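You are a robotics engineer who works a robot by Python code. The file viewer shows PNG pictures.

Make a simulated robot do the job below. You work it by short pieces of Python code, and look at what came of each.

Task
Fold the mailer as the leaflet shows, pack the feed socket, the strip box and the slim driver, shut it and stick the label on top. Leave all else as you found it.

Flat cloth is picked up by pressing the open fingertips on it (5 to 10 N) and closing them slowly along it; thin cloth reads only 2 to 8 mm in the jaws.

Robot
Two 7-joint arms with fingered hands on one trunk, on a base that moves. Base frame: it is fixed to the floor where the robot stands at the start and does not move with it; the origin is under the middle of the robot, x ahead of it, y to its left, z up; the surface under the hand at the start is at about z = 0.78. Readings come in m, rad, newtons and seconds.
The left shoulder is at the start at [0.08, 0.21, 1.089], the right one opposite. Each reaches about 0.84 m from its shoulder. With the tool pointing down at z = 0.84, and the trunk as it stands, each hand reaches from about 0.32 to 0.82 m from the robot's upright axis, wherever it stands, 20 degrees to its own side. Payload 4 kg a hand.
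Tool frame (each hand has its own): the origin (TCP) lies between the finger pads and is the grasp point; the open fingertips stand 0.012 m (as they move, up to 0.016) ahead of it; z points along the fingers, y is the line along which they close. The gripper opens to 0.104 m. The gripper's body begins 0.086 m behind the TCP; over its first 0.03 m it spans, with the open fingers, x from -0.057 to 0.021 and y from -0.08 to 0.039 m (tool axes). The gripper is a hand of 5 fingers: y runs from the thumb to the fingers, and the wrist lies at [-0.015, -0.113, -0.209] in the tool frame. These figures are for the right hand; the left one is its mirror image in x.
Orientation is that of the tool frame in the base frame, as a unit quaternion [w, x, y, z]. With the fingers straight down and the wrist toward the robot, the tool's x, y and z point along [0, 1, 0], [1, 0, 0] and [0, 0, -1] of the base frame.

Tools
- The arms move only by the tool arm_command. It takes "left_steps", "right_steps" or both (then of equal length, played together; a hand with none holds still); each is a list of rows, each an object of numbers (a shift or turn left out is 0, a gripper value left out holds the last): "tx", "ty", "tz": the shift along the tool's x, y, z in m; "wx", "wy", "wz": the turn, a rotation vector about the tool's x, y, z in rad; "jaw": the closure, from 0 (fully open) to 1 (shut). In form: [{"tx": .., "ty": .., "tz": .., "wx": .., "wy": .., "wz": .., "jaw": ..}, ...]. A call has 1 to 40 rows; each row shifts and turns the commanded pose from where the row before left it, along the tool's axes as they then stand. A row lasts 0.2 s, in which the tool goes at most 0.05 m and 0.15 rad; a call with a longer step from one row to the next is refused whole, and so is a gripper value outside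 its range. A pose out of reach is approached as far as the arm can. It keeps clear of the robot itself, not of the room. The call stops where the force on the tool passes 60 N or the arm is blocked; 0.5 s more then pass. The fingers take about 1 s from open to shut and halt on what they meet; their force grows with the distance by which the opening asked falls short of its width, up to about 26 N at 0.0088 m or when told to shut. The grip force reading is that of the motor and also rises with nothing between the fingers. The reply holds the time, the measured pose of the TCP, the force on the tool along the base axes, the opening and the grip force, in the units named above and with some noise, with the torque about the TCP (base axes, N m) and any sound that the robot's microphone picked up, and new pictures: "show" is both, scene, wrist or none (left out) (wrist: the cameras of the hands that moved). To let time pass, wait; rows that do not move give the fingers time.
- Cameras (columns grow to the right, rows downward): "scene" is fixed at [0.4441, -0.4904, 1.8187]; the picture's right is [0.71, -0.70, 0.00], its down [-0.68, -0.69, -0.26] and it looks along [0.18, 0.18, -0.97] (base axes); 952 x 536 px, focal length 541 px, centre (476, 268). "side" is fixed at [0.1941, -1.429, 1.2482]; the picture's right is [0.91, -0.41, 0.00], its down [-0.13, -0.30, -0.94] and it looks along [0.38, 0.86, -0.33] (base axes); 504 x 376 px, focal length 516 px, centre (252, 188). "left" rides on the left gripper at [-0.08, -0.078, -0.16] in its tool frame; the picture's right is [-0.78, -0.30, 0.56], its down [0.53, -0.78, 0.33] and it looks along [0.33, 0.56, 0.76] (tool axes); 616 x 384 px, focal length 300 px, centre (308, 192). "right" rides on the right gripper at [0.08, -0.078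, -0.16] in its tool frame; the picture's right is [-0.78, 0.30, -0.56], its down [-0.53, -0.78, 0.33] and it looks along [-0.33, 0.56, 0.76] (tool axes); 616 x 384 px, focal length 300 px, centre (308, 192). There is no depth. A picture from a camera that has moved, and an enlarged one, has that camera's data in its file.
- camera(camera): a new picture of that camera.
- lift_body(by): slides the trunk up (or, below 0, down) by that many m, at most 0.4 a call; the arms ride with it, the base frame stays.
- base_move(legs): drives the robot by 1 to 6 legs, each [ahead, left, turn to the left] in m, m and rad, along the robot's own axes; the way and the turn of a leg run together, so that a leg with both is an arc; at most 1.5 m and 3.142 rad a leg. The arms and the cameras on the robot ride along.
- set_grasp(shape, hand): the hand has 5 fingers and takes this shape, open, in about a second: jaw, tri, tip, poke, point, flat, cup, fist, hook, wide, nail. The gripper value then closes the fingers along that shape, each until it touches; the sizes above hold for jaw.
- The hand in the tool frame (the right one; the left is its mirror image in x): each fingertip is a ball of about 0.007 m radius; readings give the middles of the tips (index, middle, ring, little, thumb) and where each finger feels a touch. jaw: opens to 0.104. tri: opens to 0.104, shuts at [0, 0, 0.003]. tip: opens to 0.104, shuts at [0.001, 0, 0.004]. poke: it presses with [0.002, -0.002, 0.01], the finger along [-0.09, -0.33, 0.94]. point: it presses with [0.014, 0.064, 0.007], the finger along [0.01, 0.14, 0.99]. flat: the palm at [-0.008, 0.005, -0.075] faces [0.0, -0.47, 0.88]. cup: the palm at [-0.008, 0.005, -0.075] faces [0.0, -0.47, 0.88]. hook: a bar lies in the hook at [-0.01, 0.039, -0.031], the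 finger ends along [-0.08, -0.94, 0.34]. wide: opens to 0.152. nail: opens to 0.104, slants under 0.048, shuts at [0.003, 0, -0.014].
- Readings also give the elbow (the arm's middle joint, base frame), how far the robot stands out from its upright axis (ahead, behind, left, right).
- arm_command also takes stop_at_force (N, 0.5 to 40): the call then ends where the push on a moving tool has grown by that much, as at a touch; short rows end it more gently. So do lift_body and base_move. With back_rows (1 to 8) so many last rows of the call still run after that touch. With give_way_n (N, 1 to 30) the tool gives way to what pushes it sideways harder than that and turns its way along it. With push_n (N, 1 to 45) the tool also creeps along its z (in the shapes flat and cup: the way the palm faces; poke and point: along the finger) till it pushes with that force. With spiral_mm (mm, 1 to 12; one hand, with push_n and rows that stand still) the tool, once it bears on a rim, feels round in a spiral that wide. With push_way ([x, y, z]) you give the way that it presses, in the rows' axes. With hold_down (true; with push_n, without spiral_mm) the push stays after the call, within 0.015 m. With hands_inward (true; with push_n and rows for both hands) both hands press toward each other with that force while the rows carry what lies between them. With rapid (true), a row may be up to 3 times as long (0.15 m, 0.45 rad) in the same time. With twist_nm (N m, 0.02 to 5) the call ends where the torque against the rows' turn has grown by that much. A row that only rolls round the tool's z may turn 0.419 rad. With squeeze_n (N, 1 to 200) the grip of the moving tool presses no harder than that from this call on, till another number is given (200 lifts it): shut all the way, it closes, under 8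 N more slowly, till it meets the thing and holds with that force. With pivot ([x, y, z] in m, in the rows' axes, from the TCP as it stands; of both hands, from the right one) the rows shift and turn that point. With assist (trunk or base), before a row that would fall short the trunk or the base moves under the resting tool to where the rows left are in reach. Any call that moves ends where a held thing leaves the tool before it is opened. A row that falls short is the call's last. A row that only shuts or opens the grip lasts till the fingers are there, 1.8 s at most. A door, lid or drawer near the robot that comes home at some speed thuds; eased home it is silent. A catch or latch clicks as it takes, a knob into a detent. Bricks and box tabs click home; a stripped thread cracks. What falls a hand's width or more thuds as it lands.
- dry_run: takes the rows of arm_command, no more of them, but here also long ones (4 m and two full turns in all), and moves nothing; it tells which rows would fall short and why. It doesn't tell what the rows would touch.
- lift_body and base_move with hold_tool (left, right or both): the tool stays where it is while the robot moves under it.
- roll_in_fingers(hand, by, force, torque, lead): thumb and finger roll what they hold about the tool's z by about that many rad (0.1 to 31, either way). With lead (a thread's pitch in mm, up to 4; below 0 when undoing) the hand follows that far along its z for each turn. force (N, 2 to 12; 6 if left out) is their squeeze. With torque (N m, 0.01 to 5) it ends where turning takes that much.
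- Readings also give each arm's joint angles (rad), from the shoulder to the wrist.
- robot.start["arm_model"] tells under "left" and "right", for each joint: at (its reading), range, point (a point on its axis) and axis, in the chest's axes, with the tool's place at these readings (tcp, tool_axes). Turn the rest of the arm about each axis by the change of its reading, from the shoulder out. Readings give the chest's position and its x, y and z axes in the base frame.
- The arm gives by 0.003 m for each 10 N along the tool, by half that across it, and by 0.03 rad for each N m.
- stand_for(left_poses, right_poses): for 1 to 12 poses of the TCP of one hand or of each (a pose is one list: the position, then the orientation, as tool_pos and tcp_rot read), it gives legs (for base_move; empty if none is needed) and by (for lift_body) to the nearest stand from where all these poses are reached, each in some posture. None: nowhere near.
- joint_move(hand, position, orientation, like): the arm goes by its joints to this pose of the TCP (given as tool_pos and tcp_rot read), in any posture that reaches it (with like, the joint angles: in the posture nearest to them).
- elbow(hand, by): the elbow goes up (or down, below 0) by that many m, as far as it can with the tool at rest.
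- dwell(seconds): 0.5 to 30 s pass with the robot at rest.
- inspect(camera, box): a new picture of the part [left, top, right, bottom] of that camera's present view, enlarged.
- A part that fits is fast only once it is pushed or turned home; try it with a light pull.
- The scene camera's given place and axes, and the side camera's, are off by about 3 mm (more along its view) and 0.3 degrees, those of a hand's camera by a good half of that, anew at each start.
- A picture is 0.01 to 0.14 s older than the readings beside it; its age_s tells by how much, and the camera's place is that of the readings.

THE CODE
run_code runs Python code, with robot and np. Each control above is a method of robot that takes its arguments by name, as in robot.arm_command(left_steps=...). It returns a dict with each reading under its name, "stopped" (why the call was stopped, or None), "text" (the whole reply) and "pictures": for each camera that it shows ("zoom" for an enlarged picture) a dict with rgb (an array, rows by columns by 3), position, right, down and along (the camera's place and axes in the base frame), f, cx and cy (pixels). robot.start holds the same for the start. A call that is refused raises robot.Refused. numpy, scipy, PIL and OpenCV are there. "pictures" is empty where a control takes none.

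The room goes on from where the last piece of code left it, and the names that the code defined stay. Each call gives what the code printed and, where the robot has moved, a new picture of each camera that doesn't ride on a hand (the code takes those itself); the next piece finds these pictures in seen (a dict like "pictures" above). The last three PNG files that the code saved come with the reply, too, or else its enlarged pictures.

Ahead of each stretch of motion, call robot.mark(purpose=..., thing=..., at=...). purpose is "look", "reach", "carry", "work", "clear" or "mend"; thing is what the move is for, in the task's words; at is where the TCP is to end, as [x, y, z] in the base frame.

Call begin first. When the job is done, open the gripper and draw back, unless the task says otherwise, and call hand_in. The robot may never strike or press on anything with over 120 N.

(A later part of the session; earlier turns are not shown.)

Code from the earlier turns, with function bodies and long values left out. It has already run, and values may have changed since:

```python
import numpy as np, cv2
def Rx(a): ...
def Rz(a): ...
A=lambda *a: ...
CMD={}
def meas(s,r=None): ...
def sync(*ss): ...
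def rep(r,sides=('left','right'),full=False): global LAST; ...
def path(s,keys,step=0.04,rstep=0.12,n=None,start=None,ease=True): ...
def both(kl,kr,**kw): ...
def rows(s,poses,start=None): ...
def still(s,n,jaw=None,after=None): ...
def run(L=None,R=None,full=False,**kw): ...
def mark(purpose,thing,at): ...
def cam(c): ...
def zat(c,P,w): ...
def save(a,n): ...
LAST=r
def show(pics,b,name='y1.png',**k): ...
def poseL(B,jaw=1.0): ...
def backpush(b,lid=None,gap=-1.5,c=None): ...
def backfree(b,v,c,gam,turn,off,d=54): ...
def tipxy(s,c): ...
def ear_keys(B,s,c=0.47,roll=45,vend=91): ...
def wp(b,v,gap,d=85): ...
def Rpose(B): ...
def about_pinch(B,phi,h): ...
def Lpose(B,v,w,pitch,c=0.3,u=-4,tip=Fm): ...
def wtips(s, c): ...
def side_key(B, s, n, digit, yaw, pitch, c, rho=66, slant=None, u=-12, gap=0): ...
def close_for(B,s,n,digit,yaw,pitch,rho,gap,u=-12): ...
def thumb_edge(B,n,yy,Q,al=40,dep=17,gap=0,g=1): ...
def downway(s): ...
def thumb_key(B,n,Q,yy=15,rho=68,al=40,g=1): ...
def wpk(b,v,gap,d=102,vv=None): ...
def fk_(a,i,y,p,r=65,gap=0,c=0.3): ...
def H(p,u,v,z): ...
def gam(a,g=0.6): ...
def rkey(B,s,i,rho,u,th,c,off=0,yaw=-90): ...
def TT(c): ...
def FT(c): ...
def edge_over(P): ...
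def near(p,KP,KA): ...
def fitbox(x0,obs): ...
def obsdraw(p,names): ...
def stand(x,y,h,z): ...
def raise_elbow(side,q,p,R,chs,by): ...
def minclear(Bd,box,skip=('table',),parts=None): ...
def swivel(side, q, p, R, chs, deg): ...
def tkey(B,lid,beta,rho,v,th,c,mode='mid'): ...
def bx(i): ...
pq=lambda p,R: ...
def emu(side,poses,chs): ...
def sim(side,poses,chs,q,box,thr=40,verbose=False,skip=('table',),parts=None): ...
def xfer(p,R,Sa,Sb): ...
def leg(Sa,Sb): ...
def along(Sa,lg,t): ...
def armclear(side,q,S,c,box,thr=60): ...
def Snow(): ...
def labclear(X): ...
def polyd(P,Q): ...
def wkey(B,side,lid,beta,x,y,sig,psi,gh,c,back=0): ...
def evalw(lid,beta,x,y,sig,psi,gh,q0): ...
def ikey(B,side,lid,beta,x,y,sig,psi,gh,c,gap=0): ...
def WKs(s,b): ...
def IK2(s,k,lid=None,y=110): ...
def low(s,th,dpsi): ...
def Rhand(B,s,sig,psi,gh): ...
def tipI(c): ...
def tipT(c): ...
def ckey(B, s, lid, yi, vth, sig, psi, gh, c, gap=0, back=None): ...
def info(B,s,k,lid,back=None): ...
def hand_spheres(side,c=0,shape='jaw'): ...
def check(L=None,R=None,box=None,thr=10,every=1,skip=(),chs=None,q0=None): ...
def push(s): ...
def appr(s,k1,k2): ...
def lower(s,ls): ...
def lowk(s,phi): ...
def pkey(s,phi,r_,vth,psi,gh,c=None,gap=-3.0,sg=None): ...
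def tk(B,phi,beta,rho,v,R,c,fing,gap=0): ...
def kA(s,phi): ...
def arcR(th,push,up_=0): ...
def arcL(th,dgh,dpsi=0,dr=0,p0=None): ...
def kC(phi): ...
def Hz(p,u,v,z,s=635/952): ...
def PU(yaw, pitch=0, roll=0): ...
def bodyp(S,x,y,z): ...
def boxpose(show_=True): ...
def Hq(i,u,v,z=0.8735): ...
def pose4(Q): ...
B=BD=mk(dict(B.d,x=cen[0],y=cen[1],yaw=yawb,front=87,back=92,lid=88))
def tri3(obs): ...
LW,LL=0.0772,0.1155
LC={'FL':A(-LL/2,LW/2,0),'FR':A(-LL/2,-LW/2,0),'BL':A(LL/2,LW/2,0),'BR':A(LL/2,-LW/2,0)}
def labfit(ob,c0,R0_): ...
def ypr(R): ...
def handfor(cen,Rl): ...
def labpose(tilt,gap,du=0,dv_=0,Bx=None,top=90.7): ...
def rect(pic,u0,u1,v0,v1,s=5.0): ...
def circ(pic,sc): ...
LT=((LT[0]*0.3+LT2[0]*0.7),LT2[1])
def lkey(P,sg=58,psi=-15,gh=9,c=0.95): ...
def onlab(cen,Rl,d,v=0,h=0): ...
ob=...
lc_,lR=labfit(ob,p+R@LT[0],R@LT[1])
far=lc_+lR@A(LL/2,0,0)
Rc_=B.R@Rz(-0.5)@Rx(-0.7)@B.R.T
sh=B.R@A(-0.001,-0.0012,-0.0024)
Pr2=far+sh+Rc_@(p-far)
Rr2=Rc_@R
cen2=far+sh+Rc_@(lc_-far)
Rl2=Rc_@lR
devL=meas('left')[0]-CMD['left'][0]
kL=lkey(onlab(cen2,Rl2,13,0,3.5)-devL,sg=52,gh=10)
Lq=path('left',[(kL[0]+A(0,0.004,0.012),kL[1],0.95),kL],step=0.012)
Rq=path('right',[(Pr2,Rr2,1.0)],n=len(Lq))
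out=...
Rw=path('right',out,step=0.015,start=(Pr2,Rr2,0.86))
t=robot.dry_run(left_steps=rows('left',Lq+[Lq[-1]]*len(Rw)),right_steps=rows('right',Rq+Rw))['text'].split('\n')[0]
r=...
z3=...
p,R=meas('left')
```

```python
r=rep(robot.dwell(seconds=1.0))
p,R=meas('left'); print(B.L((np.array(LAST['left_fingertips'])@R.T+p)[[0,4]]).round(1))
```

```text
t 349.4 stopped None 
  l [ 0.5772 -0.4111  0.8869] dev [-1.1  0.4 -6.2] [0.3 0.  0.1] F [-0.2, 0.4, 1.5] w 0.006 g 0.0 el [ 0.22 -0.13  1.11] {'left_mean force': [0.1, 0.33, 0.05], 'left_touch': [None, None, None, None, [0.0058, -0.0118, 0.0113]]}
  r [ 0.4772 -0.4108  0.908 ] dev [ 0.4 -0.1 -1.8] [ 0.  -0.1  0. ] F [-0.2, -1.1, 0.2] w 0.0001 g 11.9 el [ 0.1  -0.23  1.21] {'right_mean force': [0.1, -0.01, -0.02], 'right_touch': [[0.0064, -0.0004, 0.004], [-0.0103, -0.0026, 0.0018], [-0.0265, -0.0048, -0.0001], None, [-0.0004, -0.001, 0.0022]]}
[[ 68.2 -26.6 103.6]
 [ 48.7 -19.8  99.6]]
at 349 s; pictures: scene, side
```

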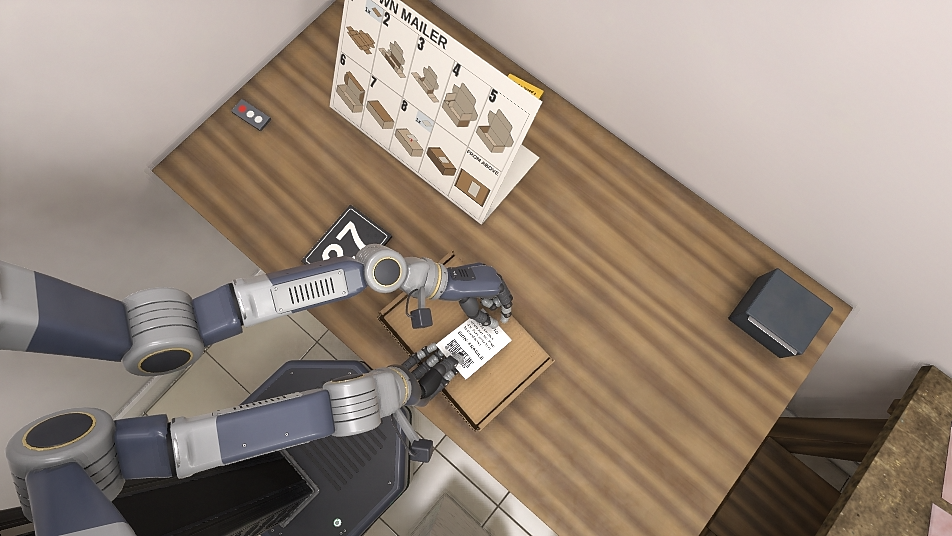

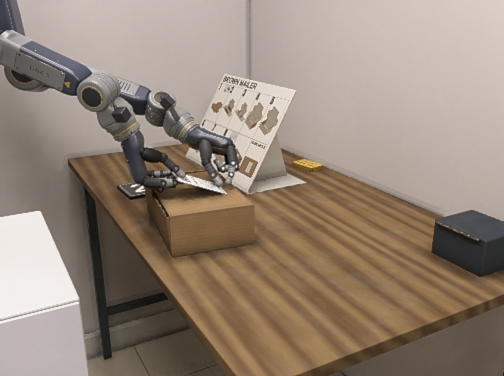

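```python
r=run(still('left',5),None,push_n=3,push_way=downway('left'),hold_down=True)
p,R=meas('left'); print(B.L((np.array(LAST['left_fingertips'])@R.T+p)[[0,4]]).round(1))
z3=[zat('scene',B.W(0,-10,100),260),zat('side',B.W(0,-20,110),130)]
show(z3,None,'y1.png')
```

```text
t 351.1 stopped None ["left joints allow a turn about the tool's z of: [0.698, 0.0]"]
  l [ 0.5772 -0.4098  0.8865] dev [-1.1  1.7 -6.6] [ 0.2  0.1 -0. ] F [1.4, -0.9, 4.4] w 0.0079 g 0.0 el [ 0.22 -0.13  1.12] {'left_mean force': [0.66, -0.36, 2.33], 'left_touch': [None, None, None, None, [0.0062, -0.0107, 0.0105]]}
  r [ 0.477  -0.4108  0.9082] dev [ 0.2 -0.1 -1.6] [ 0.  -0.1  0. ] F [0.0, 0.1, -0.5] w 0.0001 g 11.9 el [ 0.1  -0.23  1.21] {'right_mean force': [-0.11, -0.34, 0.1], 'right_touch': [[0.0061, -0.0006, 0.0041], [-0.0104, -0.0019, 0.0016], [-0.0273, -0.0033, -0.0006], None, [-0.0003, -0.0014, 0.0034]]}
[[ 68.2 -25.3 103.2]
 [ 48.7 -17.  100.6]]
at 351 s; pictures: scene, side, y1.png
```

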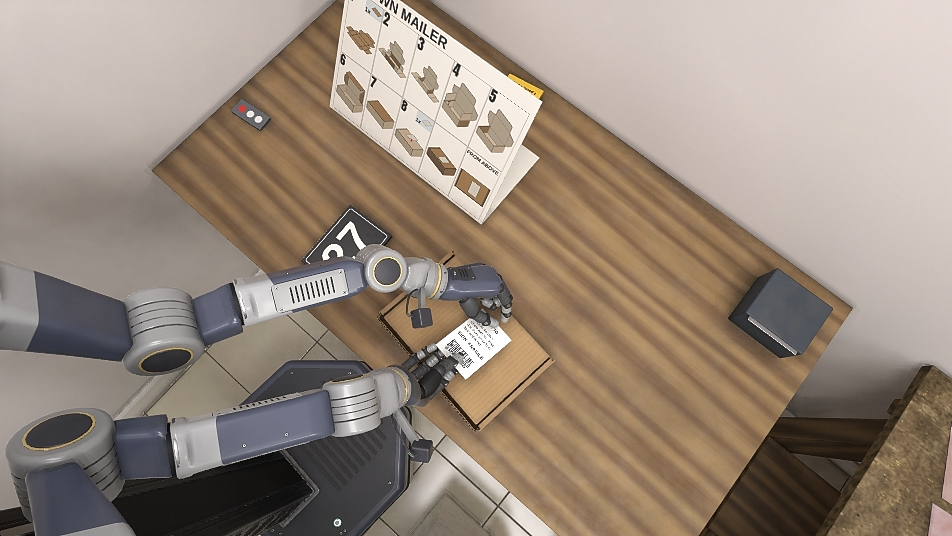

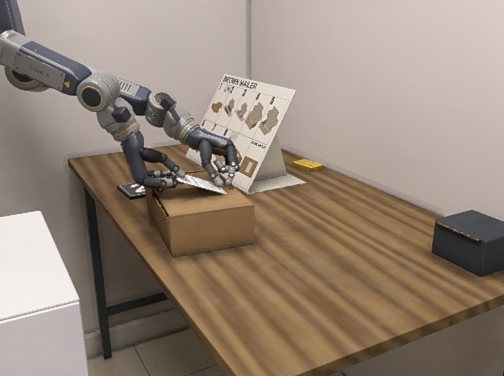

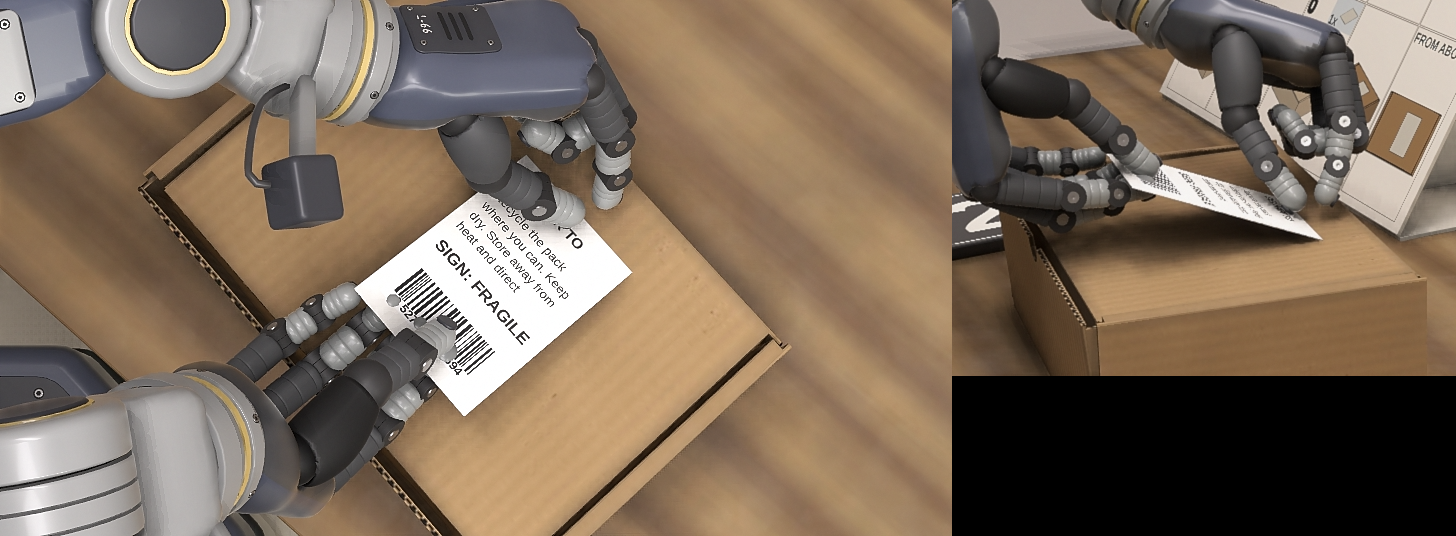

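```python
Pr2,Rr2=CMD['right']
mark('clear','label',Pr2+B.R@A(-0.055,-0.14,0.05))
Rw=still('right',2,0.85)+path('right',[(Pr2+B.R@A(-0.010,0,0.001),Rr2,0.84)],n=2,start=(Pr2,Rr2,0.85),ease=False)
r=run(None,Rw)
z3=[zat('scene',B.W(0,-10,100),260),zat('side',B.W(0,-20,110),130)]
show(z3,None,'y1.png')
```

```text
t 353.2 stopped None ["right joints allow a turn about the tool's z of: [2.094, -0.349]"]
  l [ 0.5774 -0.4096  0.8868] dev [-0.9  1.9 -6.3] [0.3 0.  0.1] F [1.2, -0.1, 3.2] w 0.009 g 0.1 el [ 0.22 -0.13  1.12] {'left_touch': [None, None, None, None, [0.0063, -0.0128, 0.0104]]}
  r [ 0.4672 -0.4099  0.9106] dev [ 0.3  0.3 -0.2] [ 0.  -0.1  0. ] F [0.4, -0.4, 0.4] w 0.0182 g 0.0 el [ 0.08 -0.22  1.21] {}
at 353 s; pictures: scene, side, y1.png
```

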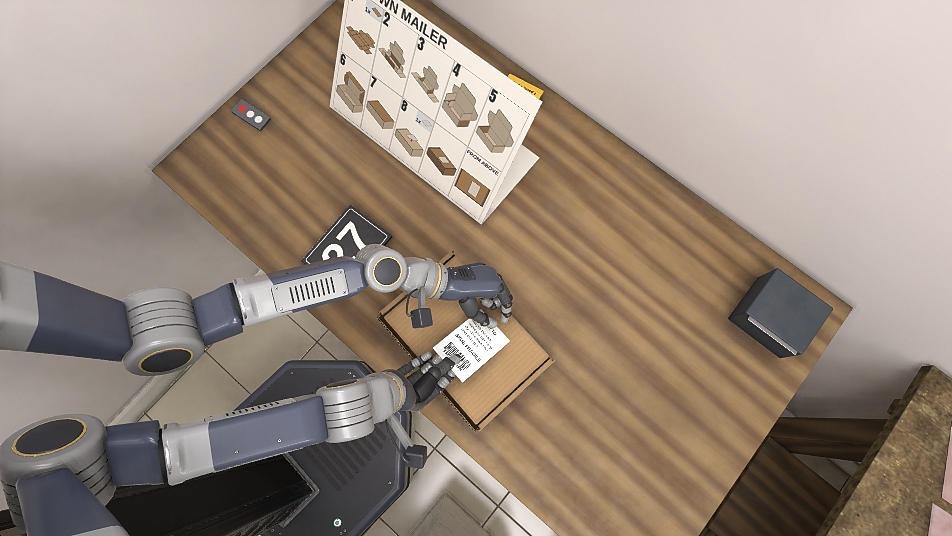

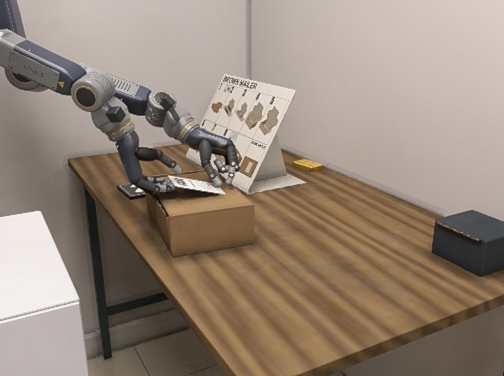

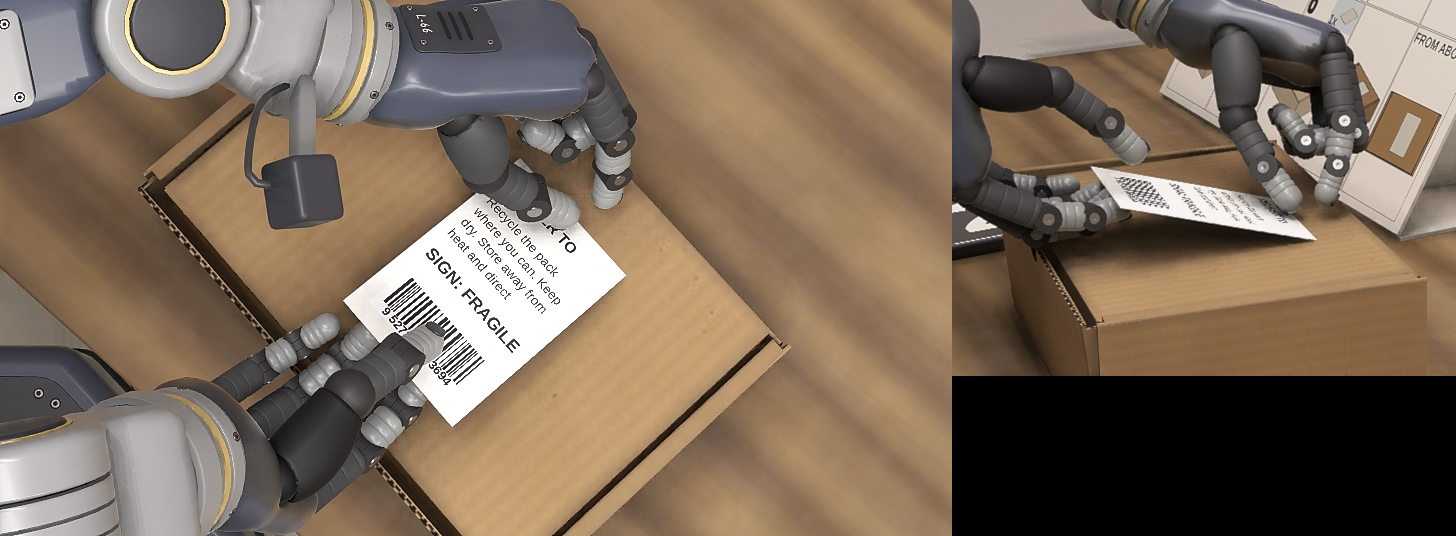

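```python
z3+= [zat('left',B.W(0,-20,100),300),zat('right',B.W(20,-20,100),260)]
show(z3,None,'y1.png')
ob=[(z3[0],'FL',344,300,1),(z3[0],'FR',453,426,1),(z3[0],'BR',625,275,1),(z3[0],'BL',519,159,1),
    (z3[1],'BR',1316-952,241,.7),(z3[1],'FL',1091-952,166,.7),(z3[1],'FR',1121-952,209,.7)]
lc_,lR=labfit(ob,lc_,lR)
print('centre',B.L(lc_).round(1),ypr(B.R.T@lR),{k:B.L(lc_+lR@v).round(1).tolist() for k,v in LC.items()})
for s in('left','right'):
    p,R=meas(s); print(s,B.L((np.array(LAST[s+'_fingertips'])@R.T+p)).round(1).tolist())
p,R=meas('left'); print('L touch',B.L(p+R@np.array(LAST['left_touch'][4])).round(1))
```

```text
res [1.1 0.7 0.8 0.9 1.4 0.5 0.8]
centre [ -1.6 -18.6 102.8] [-0.1 17.8 -0.3] {'FL': [-56.6, 20.1, 120.2], 'FR': [-56.6, -57.1, 120.6], 'BL': [53.4, 20.0, 85.0], 'BR': [53.4, -57.2, 85.3]}
left [[68.4, -25.1, 103.5], [58.2, 15.7, 135.4], [60.3, 34.9, 133.0], [62.6, 47.4, 132.7], [46.9, -17.0, 98.8]]
right [[-54.2, -32.4, 112.7], [-54.2, -15.1, 111.6], [-59.7, 0.8, 111.0], [-71.2, 16.7, 112.7], [-43.1, -23.1, 141.8]]
L touch [ 47.9 -16.6  90.2]
at 353 s; pictures: y1.png
```

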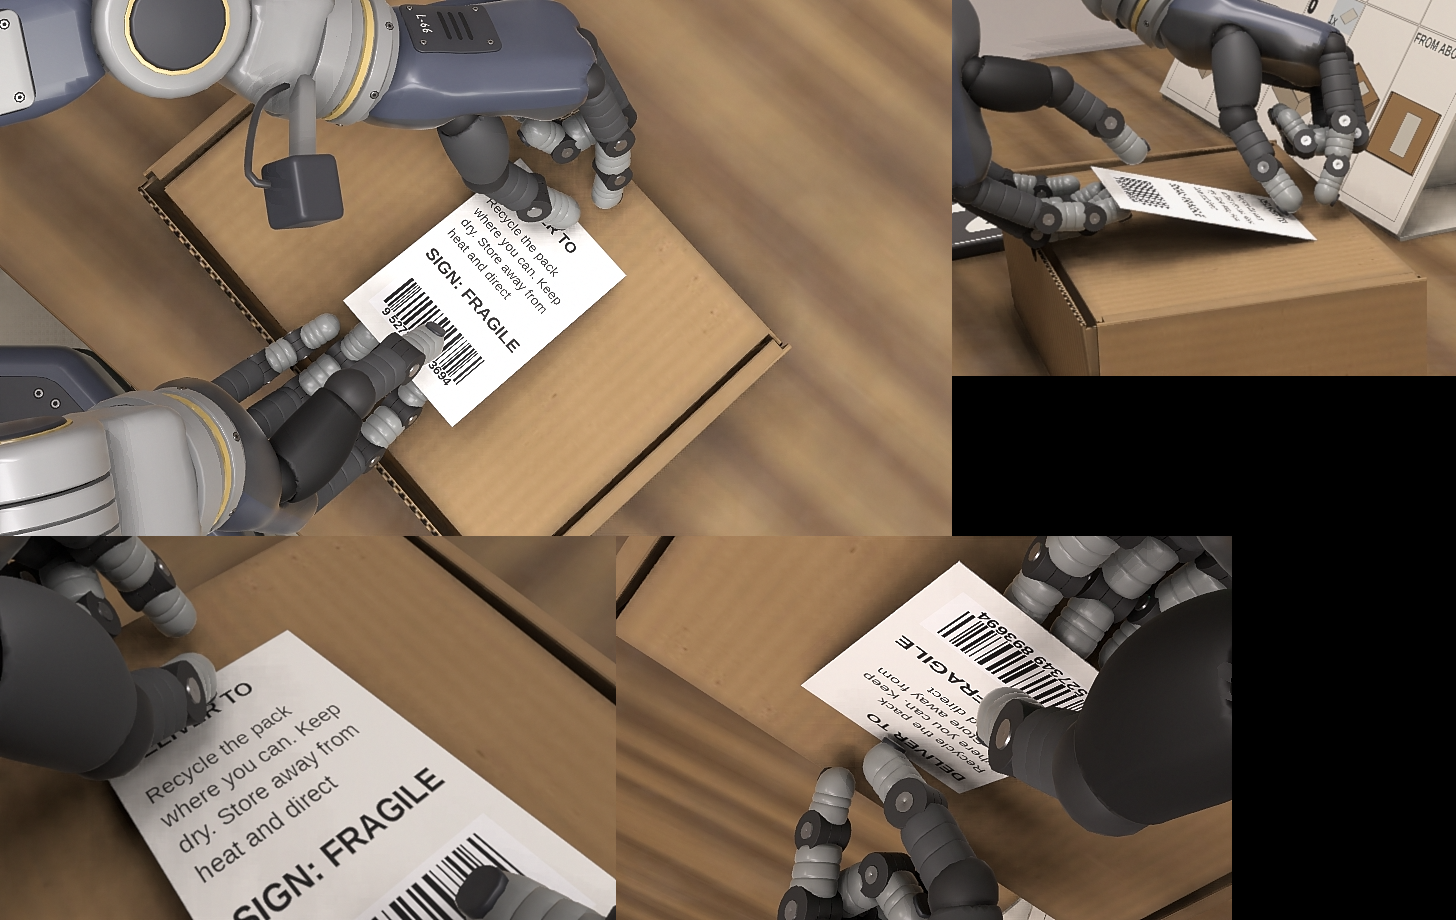

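```python
out=[(Pr2+B.R@A(-0.045,-0.002,0.005),Rr2,0.82),(Pr2+B.R@A(-0.060,-0.03,0.018),Rr2,0.6),(Pr2+B.R@A(-0.058,-0.15,0.055),Rr2,0.0)]
Rw=path('right',out,step=0.022)
check(None,Rw,B,10,q0={'left':np.array(LAST['left_joint angles']),'right':np.array(LAST['right_joint angles'])}); check(None,Rw,None,60,skip=('table',))
t=robot.dry_run(right_steps=rows('right',Rw))['text'].split('\n')[0]; print(t)
if t.startswith('every'):
    mark('clear','label',Rw[-1][0])
    r=run(None,Rw)
    z3=[zat('scene',B.W(0,-10,100),260),zat('side',B.W(0,-20,110),130),zat('left',B.W(0,-20,92),330),cam('right')]
    show(z3,None,'y1.png')
    p,R=meas('left'); print(B.L((np.array(LAST['left_fingertips'])@R.T+p)[[0,4]]).round(1))
```

```text
n 11 hands (66, 'upper', 'upper', 0) margin (np.float64(0.22), 'r', 2, 2) q {'l': [-0.73, 0.49, 0.44, 0.77, 0.78, -0.49, -0.46], 'r': [1.26, -0.58, -0.49, 2.04, 0.05, -1.11, 2.22]}
{'l thumb-lid': '8@0[0-10]'}
n 11 hands (66, 'upper', 'upper', 0) margin (np.float64(0.22), 'r', 2, 2) q {'l': [-0.73, 0.49, 0.44, 0.77, 0.78, -0.49, -0.46], 'r': [1.26, -0.58, -0.49, 2.04, 0.05, -1.11, 2.22]}
{}
every row is in reach
t 356.1 stopped None ["right joints allow a turn about the tool's z of: [1.571, -0.349]"]
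  l [ 0.5773 -0.4098  0.8844] dev [-1.   1.7 -8.7] [0.3 0.2 0. ] F [-0.9, 1.4, 3.3] w 0.0049 g 0.1 el [ 0.22 -0.13  1.12] {'left_touch': [None, None, None, None, [0.0061, -0.0118, 0.0121]]}
  r [ 0.4119 -0.5588  0.9648] dev [ 0.5 -1.1 -0. ] [ 0.  -0.1  0. ] F [1.0, -0.2, -0.6] w 0.0993 g 0.1 el [ 0.08 -0.29  1.15] {}
[[ 68.3 -25.3 101. ]
 [ 48.6 -18.7  97.5]]
at 356 s; pictures: scene, side, y1.png
```

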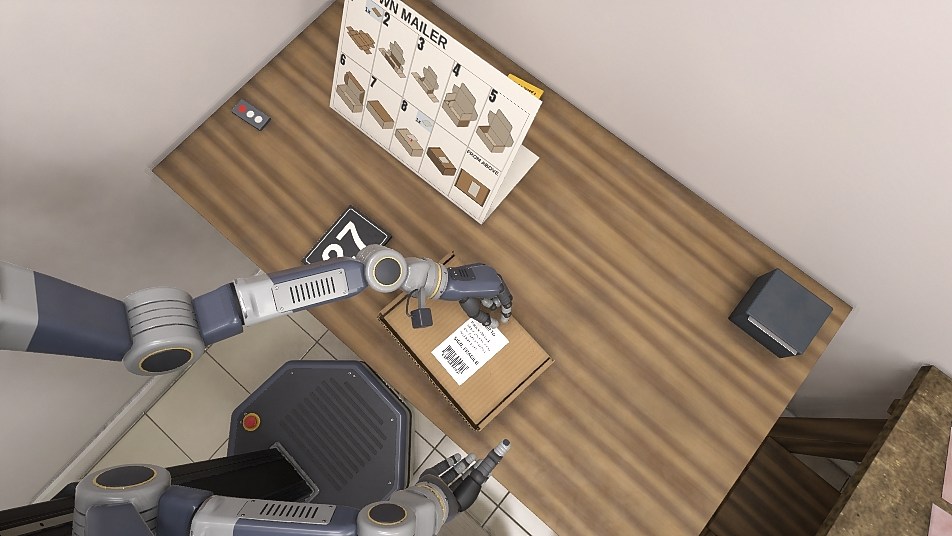

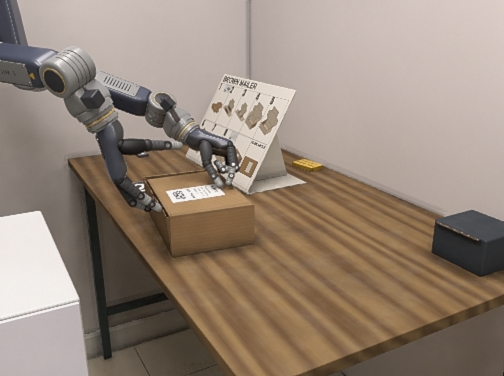

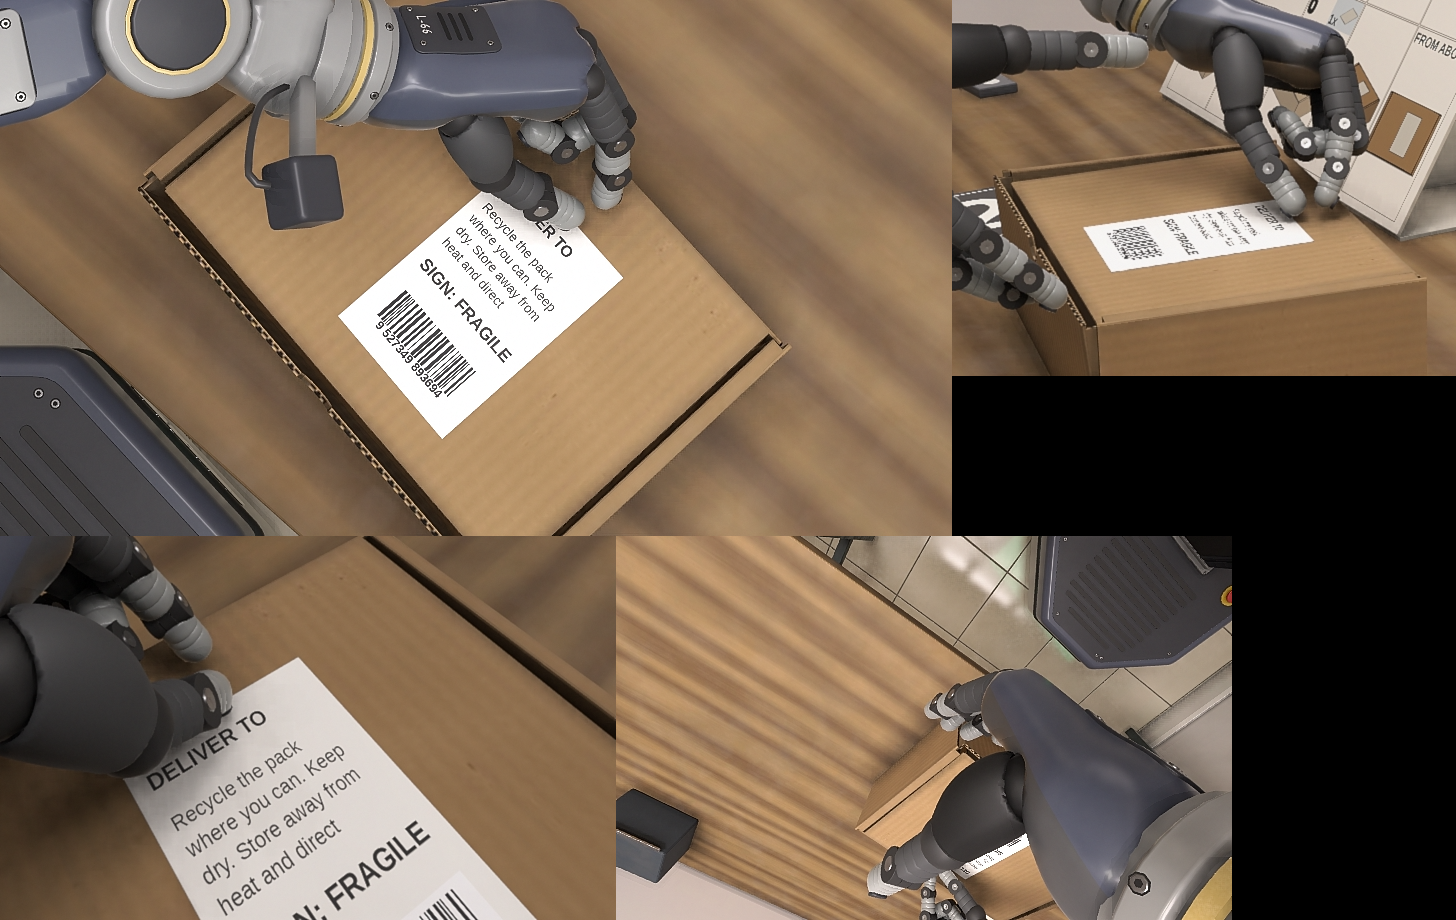

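```python
def labmeas(pic,uvs,z=0.8728):
    Q={k:B.L(H(pic,*uv,z))[:2] for k,uv in uvs.items()}; print({k:v.round(1).tolist() for k,v in Q.items()})
    c=(Q['FL']+Q['BR'])/2; a=Q['BR']-Q['FR']; print('centre',c.round(1),'yaw',round(np.degrees(np.arctan2(a[1],a[0])),1)); return Q
Q=labmeas(z3[0],{'FL':(338,316),'FR':(442,439),'BR':(623,278)})
p,R=meas('left'); print('L touch',B.L(p+R@np.array(LAST['left_touch'][4])).round(1))
print('lid',B.L(H(z3[0],769,334,0.873)).round(1),B.L(H(z3[0],164,188,0.873)).round(1))
```

```text
{'FL': [-62.3, 19.7], 'FR': [-63.3, -56.0], 'BR': [50.6, -57.3]}
centre [ -5.8 -18.8] yaw -0.6
L touch [ 48.7 -18.2  86.7]
lid [  84.1 -122.8   90.5] [-84.8 122.2  90.5]
at 356 s; pictures: none, as the robot has not moved
```

```python
sync('left'); p,R=CMD['left']
Rpz=Rhand(B,'left',56,-10,0)
kc=(B.W(-6,-19,103)-Rpz@A(0,0,0.004),Rpz,0.95)
Lz=path('left',[(p+A(-0.004,0,0.010),R,0.95),(kc[0]+A(0.008,0,0.009),Rpz,0.95),kc],step=0.015)
check(Lz,None,B,8)
t=robot.dry_run(left_steps=rows('left',Lz))['text'].split('\n')[0]; print(t)
if t.startswith('every'):
    mark('work','label',kc[0]-A(0,0,0.008))
    r=run(Lz,None)
    r=run(still('left',10),None,push_n=9,push_way=downway('left'))
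    p,R=meas('left'); print(B.L((np.array(LAST['left_fingertips'])@R.T+p)[[0,4]]).round(1))
    z3=[zat('scene',B.W(0,-10,100),260),zat('side',B.W(0,-20,100),130)]
    show(z3,None,'y1.png')
```

```text
n 6 hands (101, 'upper', 'upper', 4) margin (np.float64(0.53), 'r', 4, 0) q {'l': [-0.94, 0.32, 0.49, 1.06, 0.33, -0.59, 0.19], 'r': [1.31, -0.59, -0.52, 2.04, 0.04, -1.11, 2.19]}
{'l thumb-lid': '5@5[5-5]', 'l idx-lid': '5@5[5-5]'}
every row is in reach
t 357.7 stopped None ["left joints allow a turn about the tool's z of: [1.396, -1.92]"]
  l [ 0.5135 -0.4062  0.8887] dev [-0.1 -1.6 -0.1] [-0.2 -0.4 -0.2] F [-0.4, 0.1, 0.8] w 0.0057 g 0.0 el [ 0.17 -0.11  1.1 ] {}
  r [ 0.4121 -0.5588  0.9648] dev [ 0.7 -1.1 -0. ] [ 0.  -0.1  0. ] F [-0.1, -0.8, 0.9] w 0.0993 g 0.1 el [ 0.08 -0.29  1.15] {}
t 360.2 stopped None ["left joints allow a turn about the tool's z of: [0.0, -1.745]"]
  l [ 0.5139 -0.4053  0.8776] dev [  0.3  -0.7 -11.2] [-0.6 -0.3 -0.1] F [-2.5, 2.2, 8.4] w 0.0079 g 9.0 el [ 0.18 -0.11  1.1 ] {'left_mean force': [-1.04, 1.46, 5.88], 'left_touch': [None, None, None, None, [0.0013, -0.0042, 0.006]]}
  r [ 0.412  -0.5576  0.9652] dev [0.6 0.1 0.4] [-0.1 -0.2 -0.1] F [0.1, 0.4, 0.0] w 0.0993 g 0.0 el [ 0.08 -0.29  1.15] {'right_mean force': [-0.21, -0.11, -0.01]}
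[[ -1.3 -21.1  94.7]
 [-12.2 -19.7  95.4]]
at 360 s; pictures: scene, side, y1.png
```

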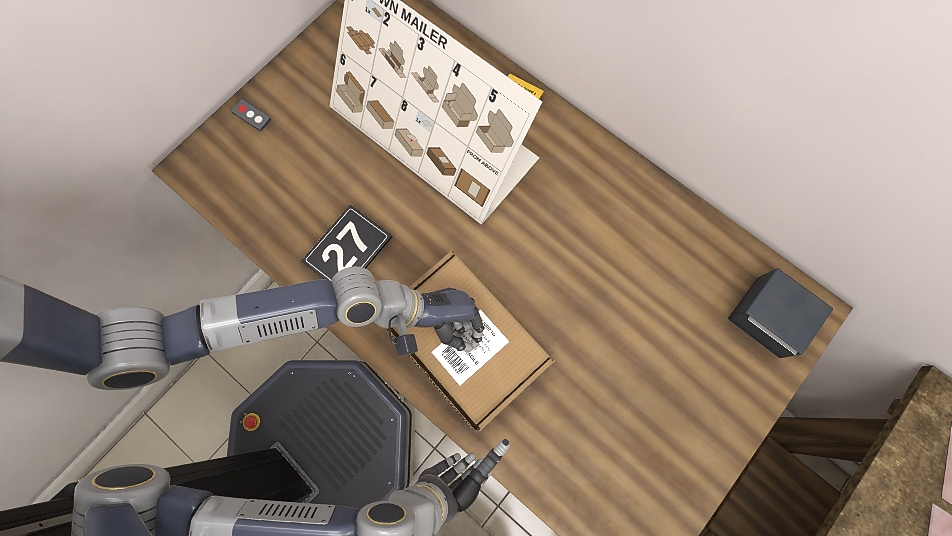

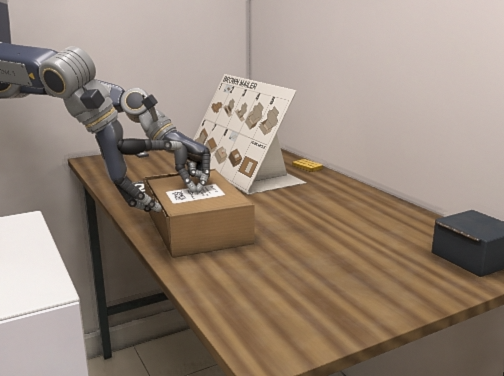

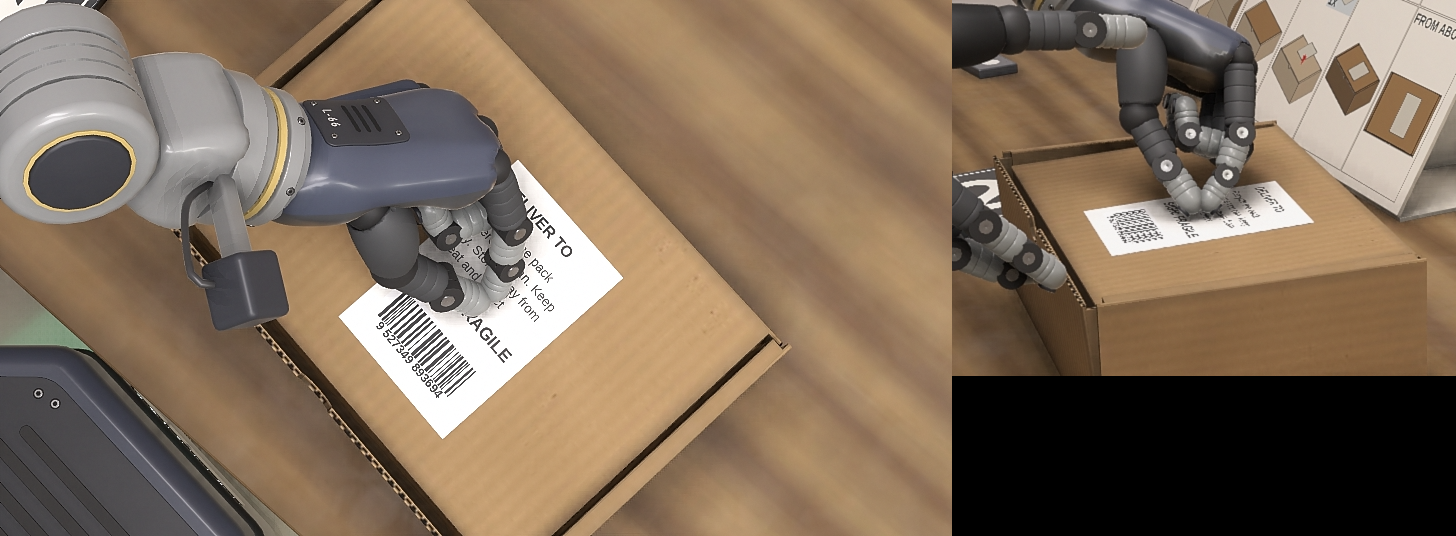

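```python
sync('left'); p,R=CMD['left']
mark('work','label',p+B.R@A(0.045,0,0))
r=run(path('left',[(p+B.R@A(0.007,0,0),R,0.95)],n=3,ease=False),None,push_n=9,push_way=downway('left'))
p,R=meas('left'); print(B.L((np.array(LAST['left_fingertips'])@R.T+p)[[0,4]]).round(1))
z4=[zat('scene',B.W(0,-10,100),260),zat('side',B.W(0,-20,100),130)]
show(z4,None,'y1.png')
def shift(a,b,uv,h=22):
    f=lambda im:cv2.cvtColor(np.asarray(im['rgb']).astype(np.uint8),cv2.COLOR_RGB2GRAY).astype(np.float32)
    A_,B_=f(a),f(b); u,v=uv; T=A_[v-h:v+h,u-h:u+h]; m=40; S=B_[max(0,v-h-m):v+h+m,u-h-m:u+h+m]
    res=cv2.matchTemplate(S,T,cv2.TM_CCOEFF_NORMED); _,mx,_,loc=cv2.minMaxLoc(res); du,dv_=loc[0]-m,loc[1]-m
    return (B.L(H(b,u+du,v+dv_,0.873))-B.L(H(a,u,v,0.873)))[:2].round(1),round(mx,2)
print('label',shift(z3[0],z4[0],(443,430)),shift(z3[0],z4[0],(615,278)),'box',shift(z3[0],z4[0],(775,343)))
```

```text
t 361.3 stopped None ["left joints allow a turn about the tool's z of: [1.222, -1.745]"]
  l [ 0.5203 -0.4067  0.8781] dev [-0.6 -1.   0.5] [ 0.1  0.1 -0. ] F [-2.8, 2.1, 10.3] w 0.0053 g 2.2 el [ 0.18 -0.12  1.1 ] {'left_touch': [[0.0007, 0.0029, 0.0076], None, None, None, [0.0018, -0.0094, 0.0107]]}
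  r [ 0.4117 -0.5577  0.9654] dev [ 0.3 -0.   0.6] [-0.1 -0.2 -0.1] F [0.2, 0.1, 0.3] w 0.0993 g 0.1 el [ 0.08 -0.29  1.15] {}
[[  4.7 -22.5  94.8]
 [ -7.1 -20.5  96.1]]
label (array([0., 0.]), 1.0) (array([0., 0.]), 1.0) box (array([0., 0.]), 0.99)
at 361 s; pictures: scene, side, y1.png
```

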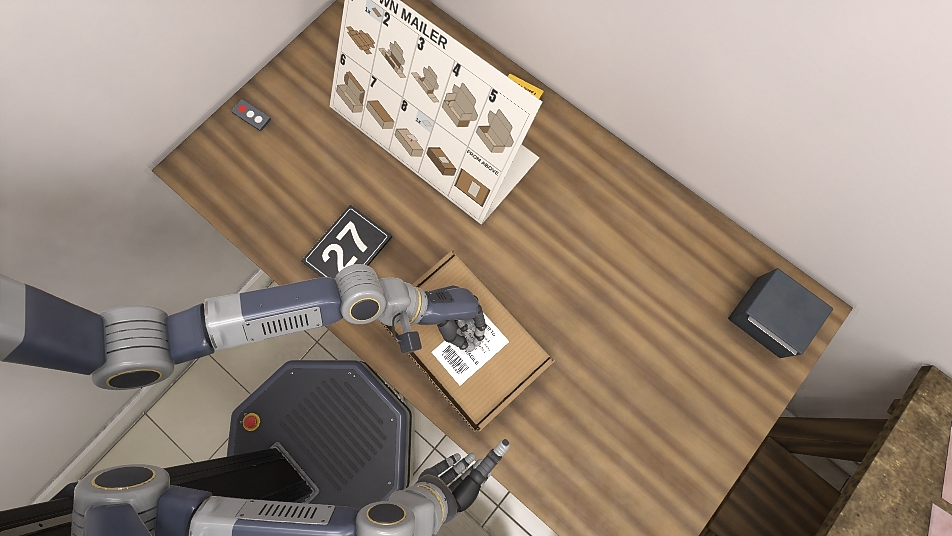

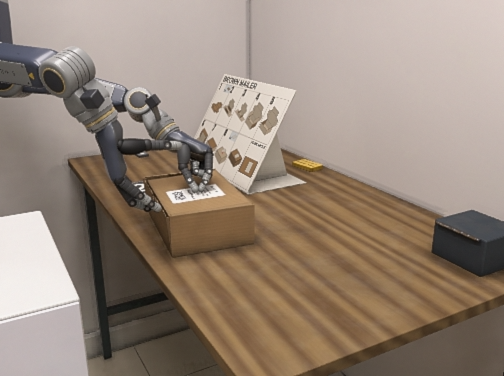

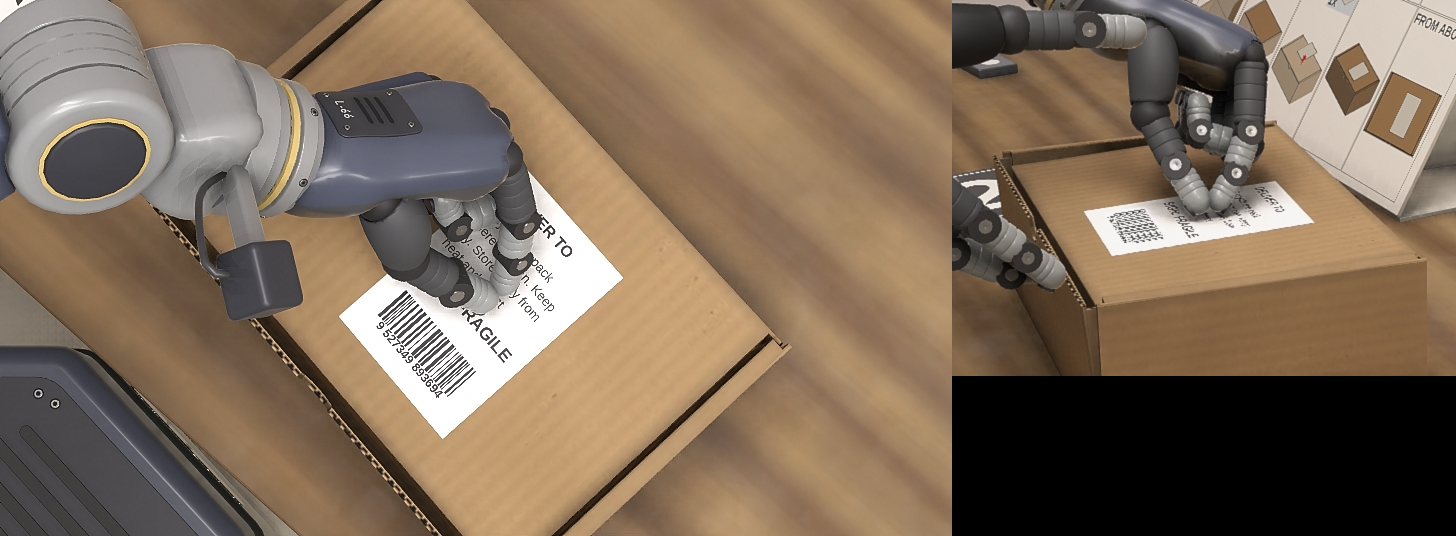

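```python
sync('left'); p,R=CMD['left']; t0=B.L(p+R@A(0,0,0.004)); print(t0.round(1))
loop=[(24,-3),(38,-19),(25,-37),(-37,-37),(-50,-19),(-37,-2),(-14,-2)]
Lz=path('left',[(p+B.R@A(u-t0[0],v-t0[1],0)/1000,R,0.95) for u,v in loop],step=0.015)
check(Lz,None,B,6,skip=('lid',))
t=robot.dry_run(left_steps=rows('left',Lz))['text'].split('\n')[0]; print(t,len(Lz))
if t.startswith('every'):
    mark('work','label',Lz[-1][0])
    r=run(Lz,None,push_n=7,push_way=downway('left'))
    p,R=meas('left'); print(B.L((np.array(LAST['left_fingertips'])@R.T+p)[[0,4]]).round(1))
    z5=[zat('scene',B.W(0,-10,100),260),zat('side',B.W(0,-20,100),130)]
    show(z5,None,'y1.png')
    print('label',shift(z3[0],z5[0],(443,430)),shift(z3[0],z5[0],(615,278)),'box',shift(z3[0],z5[0],(775,343)))
```

```text
[  0.8 -20.8  92.3]
n 16 hands (96, 'upper', 'upper', 6) margin (np.float64(0.53), 'r', 4, 0) q {'l': [-0.94, 0.27, 0.5, 1.08, 0.42, -0.57, 0.11], 'r': [1.31, -0.59, -0.52, 2.04, 0.04, -1.11, 2.19]}
{}
every row is in reach 16
t 365.0 stopped None ["left joints allow a turn about the tool's z of: [0.0, -1.92]"]
  l [ 0.5064 -0.387   0.8777] dev [-0.   0.2 -0.4] [ 0.   0.2 -0. ] F [-4.3, 0.0, 9.6] w 0.0059 g 3.0 el [ 0.16 -0.1   1.1 ] {'left_touch': [[0.0031, 0.0046, 0.0102], None, None, None, [0.0022, -0.0132, 0.0122]]}
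  r [ 0.4117 -0.5579  0.9652] dev [ 0.3 -0.2  0.4] [-0.1 -0.2 -0.1] F [0.0, -0.4, -0.3] w 0.0993 g 0.1 el [ 0.08 -0.29  1.15] {}
[[ -8.9  -3.2  94.6]
 [-24.6  -2.7  94.2]]
label (array([0.3, 0.3]), 0.98) (array([0.7, 0. ]), 0.97) box (array([0., 0.]), 0.96)
at 365 s; pictures: scene, side, y1.png
```

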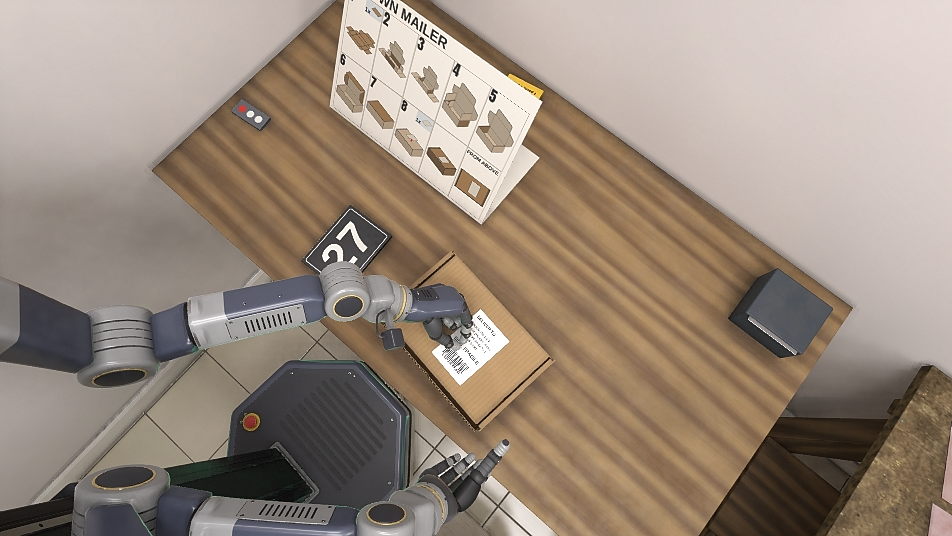

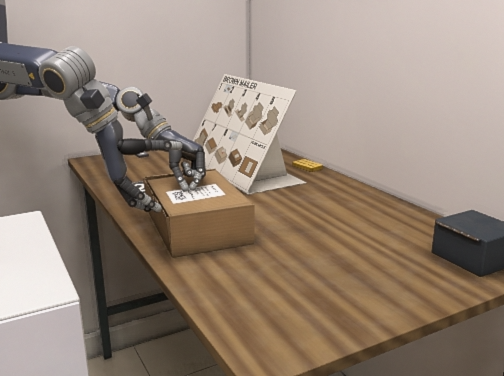

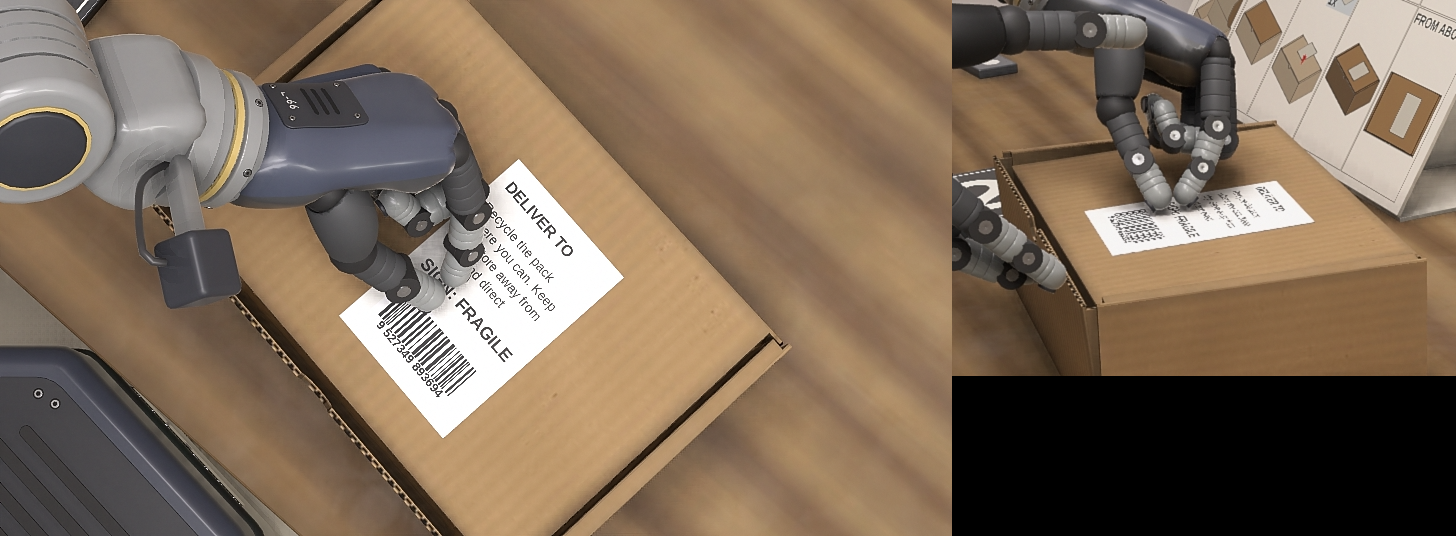

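```python
sync('left'); p,R=CMD['left']; pR,RR_=CMD['right']
kl=[(p+A(-0.003,0.006,0.035),R,0.8),(A(0.44,-0.17,1.03),Rhand(B,'left',56,-5,0),0.0)]
kr=[(pR+A(-0.003,-0.02,0.02),RR_,0.0),(A(0.41,-0.65,1.02),RR_,0.0)]
Lz,Rz_=both(kl,kr,step=0.035)
check(Lz,Rz_,B,25)
t=robot.dry_run(left_steps=rows('left',Lz),right_steps=rows('right',Rz_))['text'].split('\n')[0]; print(t,len(Lz))
if t.startswith('every'):
    mark('clear','mailer',Lz[-1][0])
    r=run(Lz,Rz_)
    z6=[zat('scene',B.W(0,0,90),320),zat('side',B.W(0,-20,60),150),cam('left'),cam('right')]
    show(z6,None,'y1.png')
    s0=robot.start['pictures']['scene']['rgb']; s1=cam('scene')['rgb']
    save(np.hstack([s0,s1]),'y2.png')
```

```text
n 10 hands (117, 'upper', 'upper', 0) margin (np.float64(0.46), 'r', 4, 4) q {'l': [-0.76, -0.24, 0.71, 2.0, 0.69, -1.15, 0.12], 'r': [1.37, -0.23, -0.46, 2.07, 0.22, -1.48, 2.21]}
{'l thumb-lid': '17@0[0-0]', 'l idx-lid': '17@0[0-0]'}
every row is in reach 10
t 367.7 stopped None ["left joints allow a turn about the tool's z of: [1.396, -1.396]", "right joints allow a turn about the tool's z of: [1.047, -0.873]"]
  l [ 0.4412 -0.1699  1.0265] dev [ 1.2  0.1 -3.5] [ 0.   0.1 -0.2] F [-0.7, 0.6, 0.0] w 0.0925 g 0.2 el [0.06 0.01 1.1 ] {}
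  r [ 0.4105 -0.6506  1.0189] dev [ 0.5 -0.6 -1.1] [ 0.1 -0.   0.1] F [-0.7, 0.1, 0.1] w 0.0993 g 0.2 el [ 0.11 -0.38  1.1 ] {}
at 370 s; pictures: scene, side, y1.png, y2.png
```

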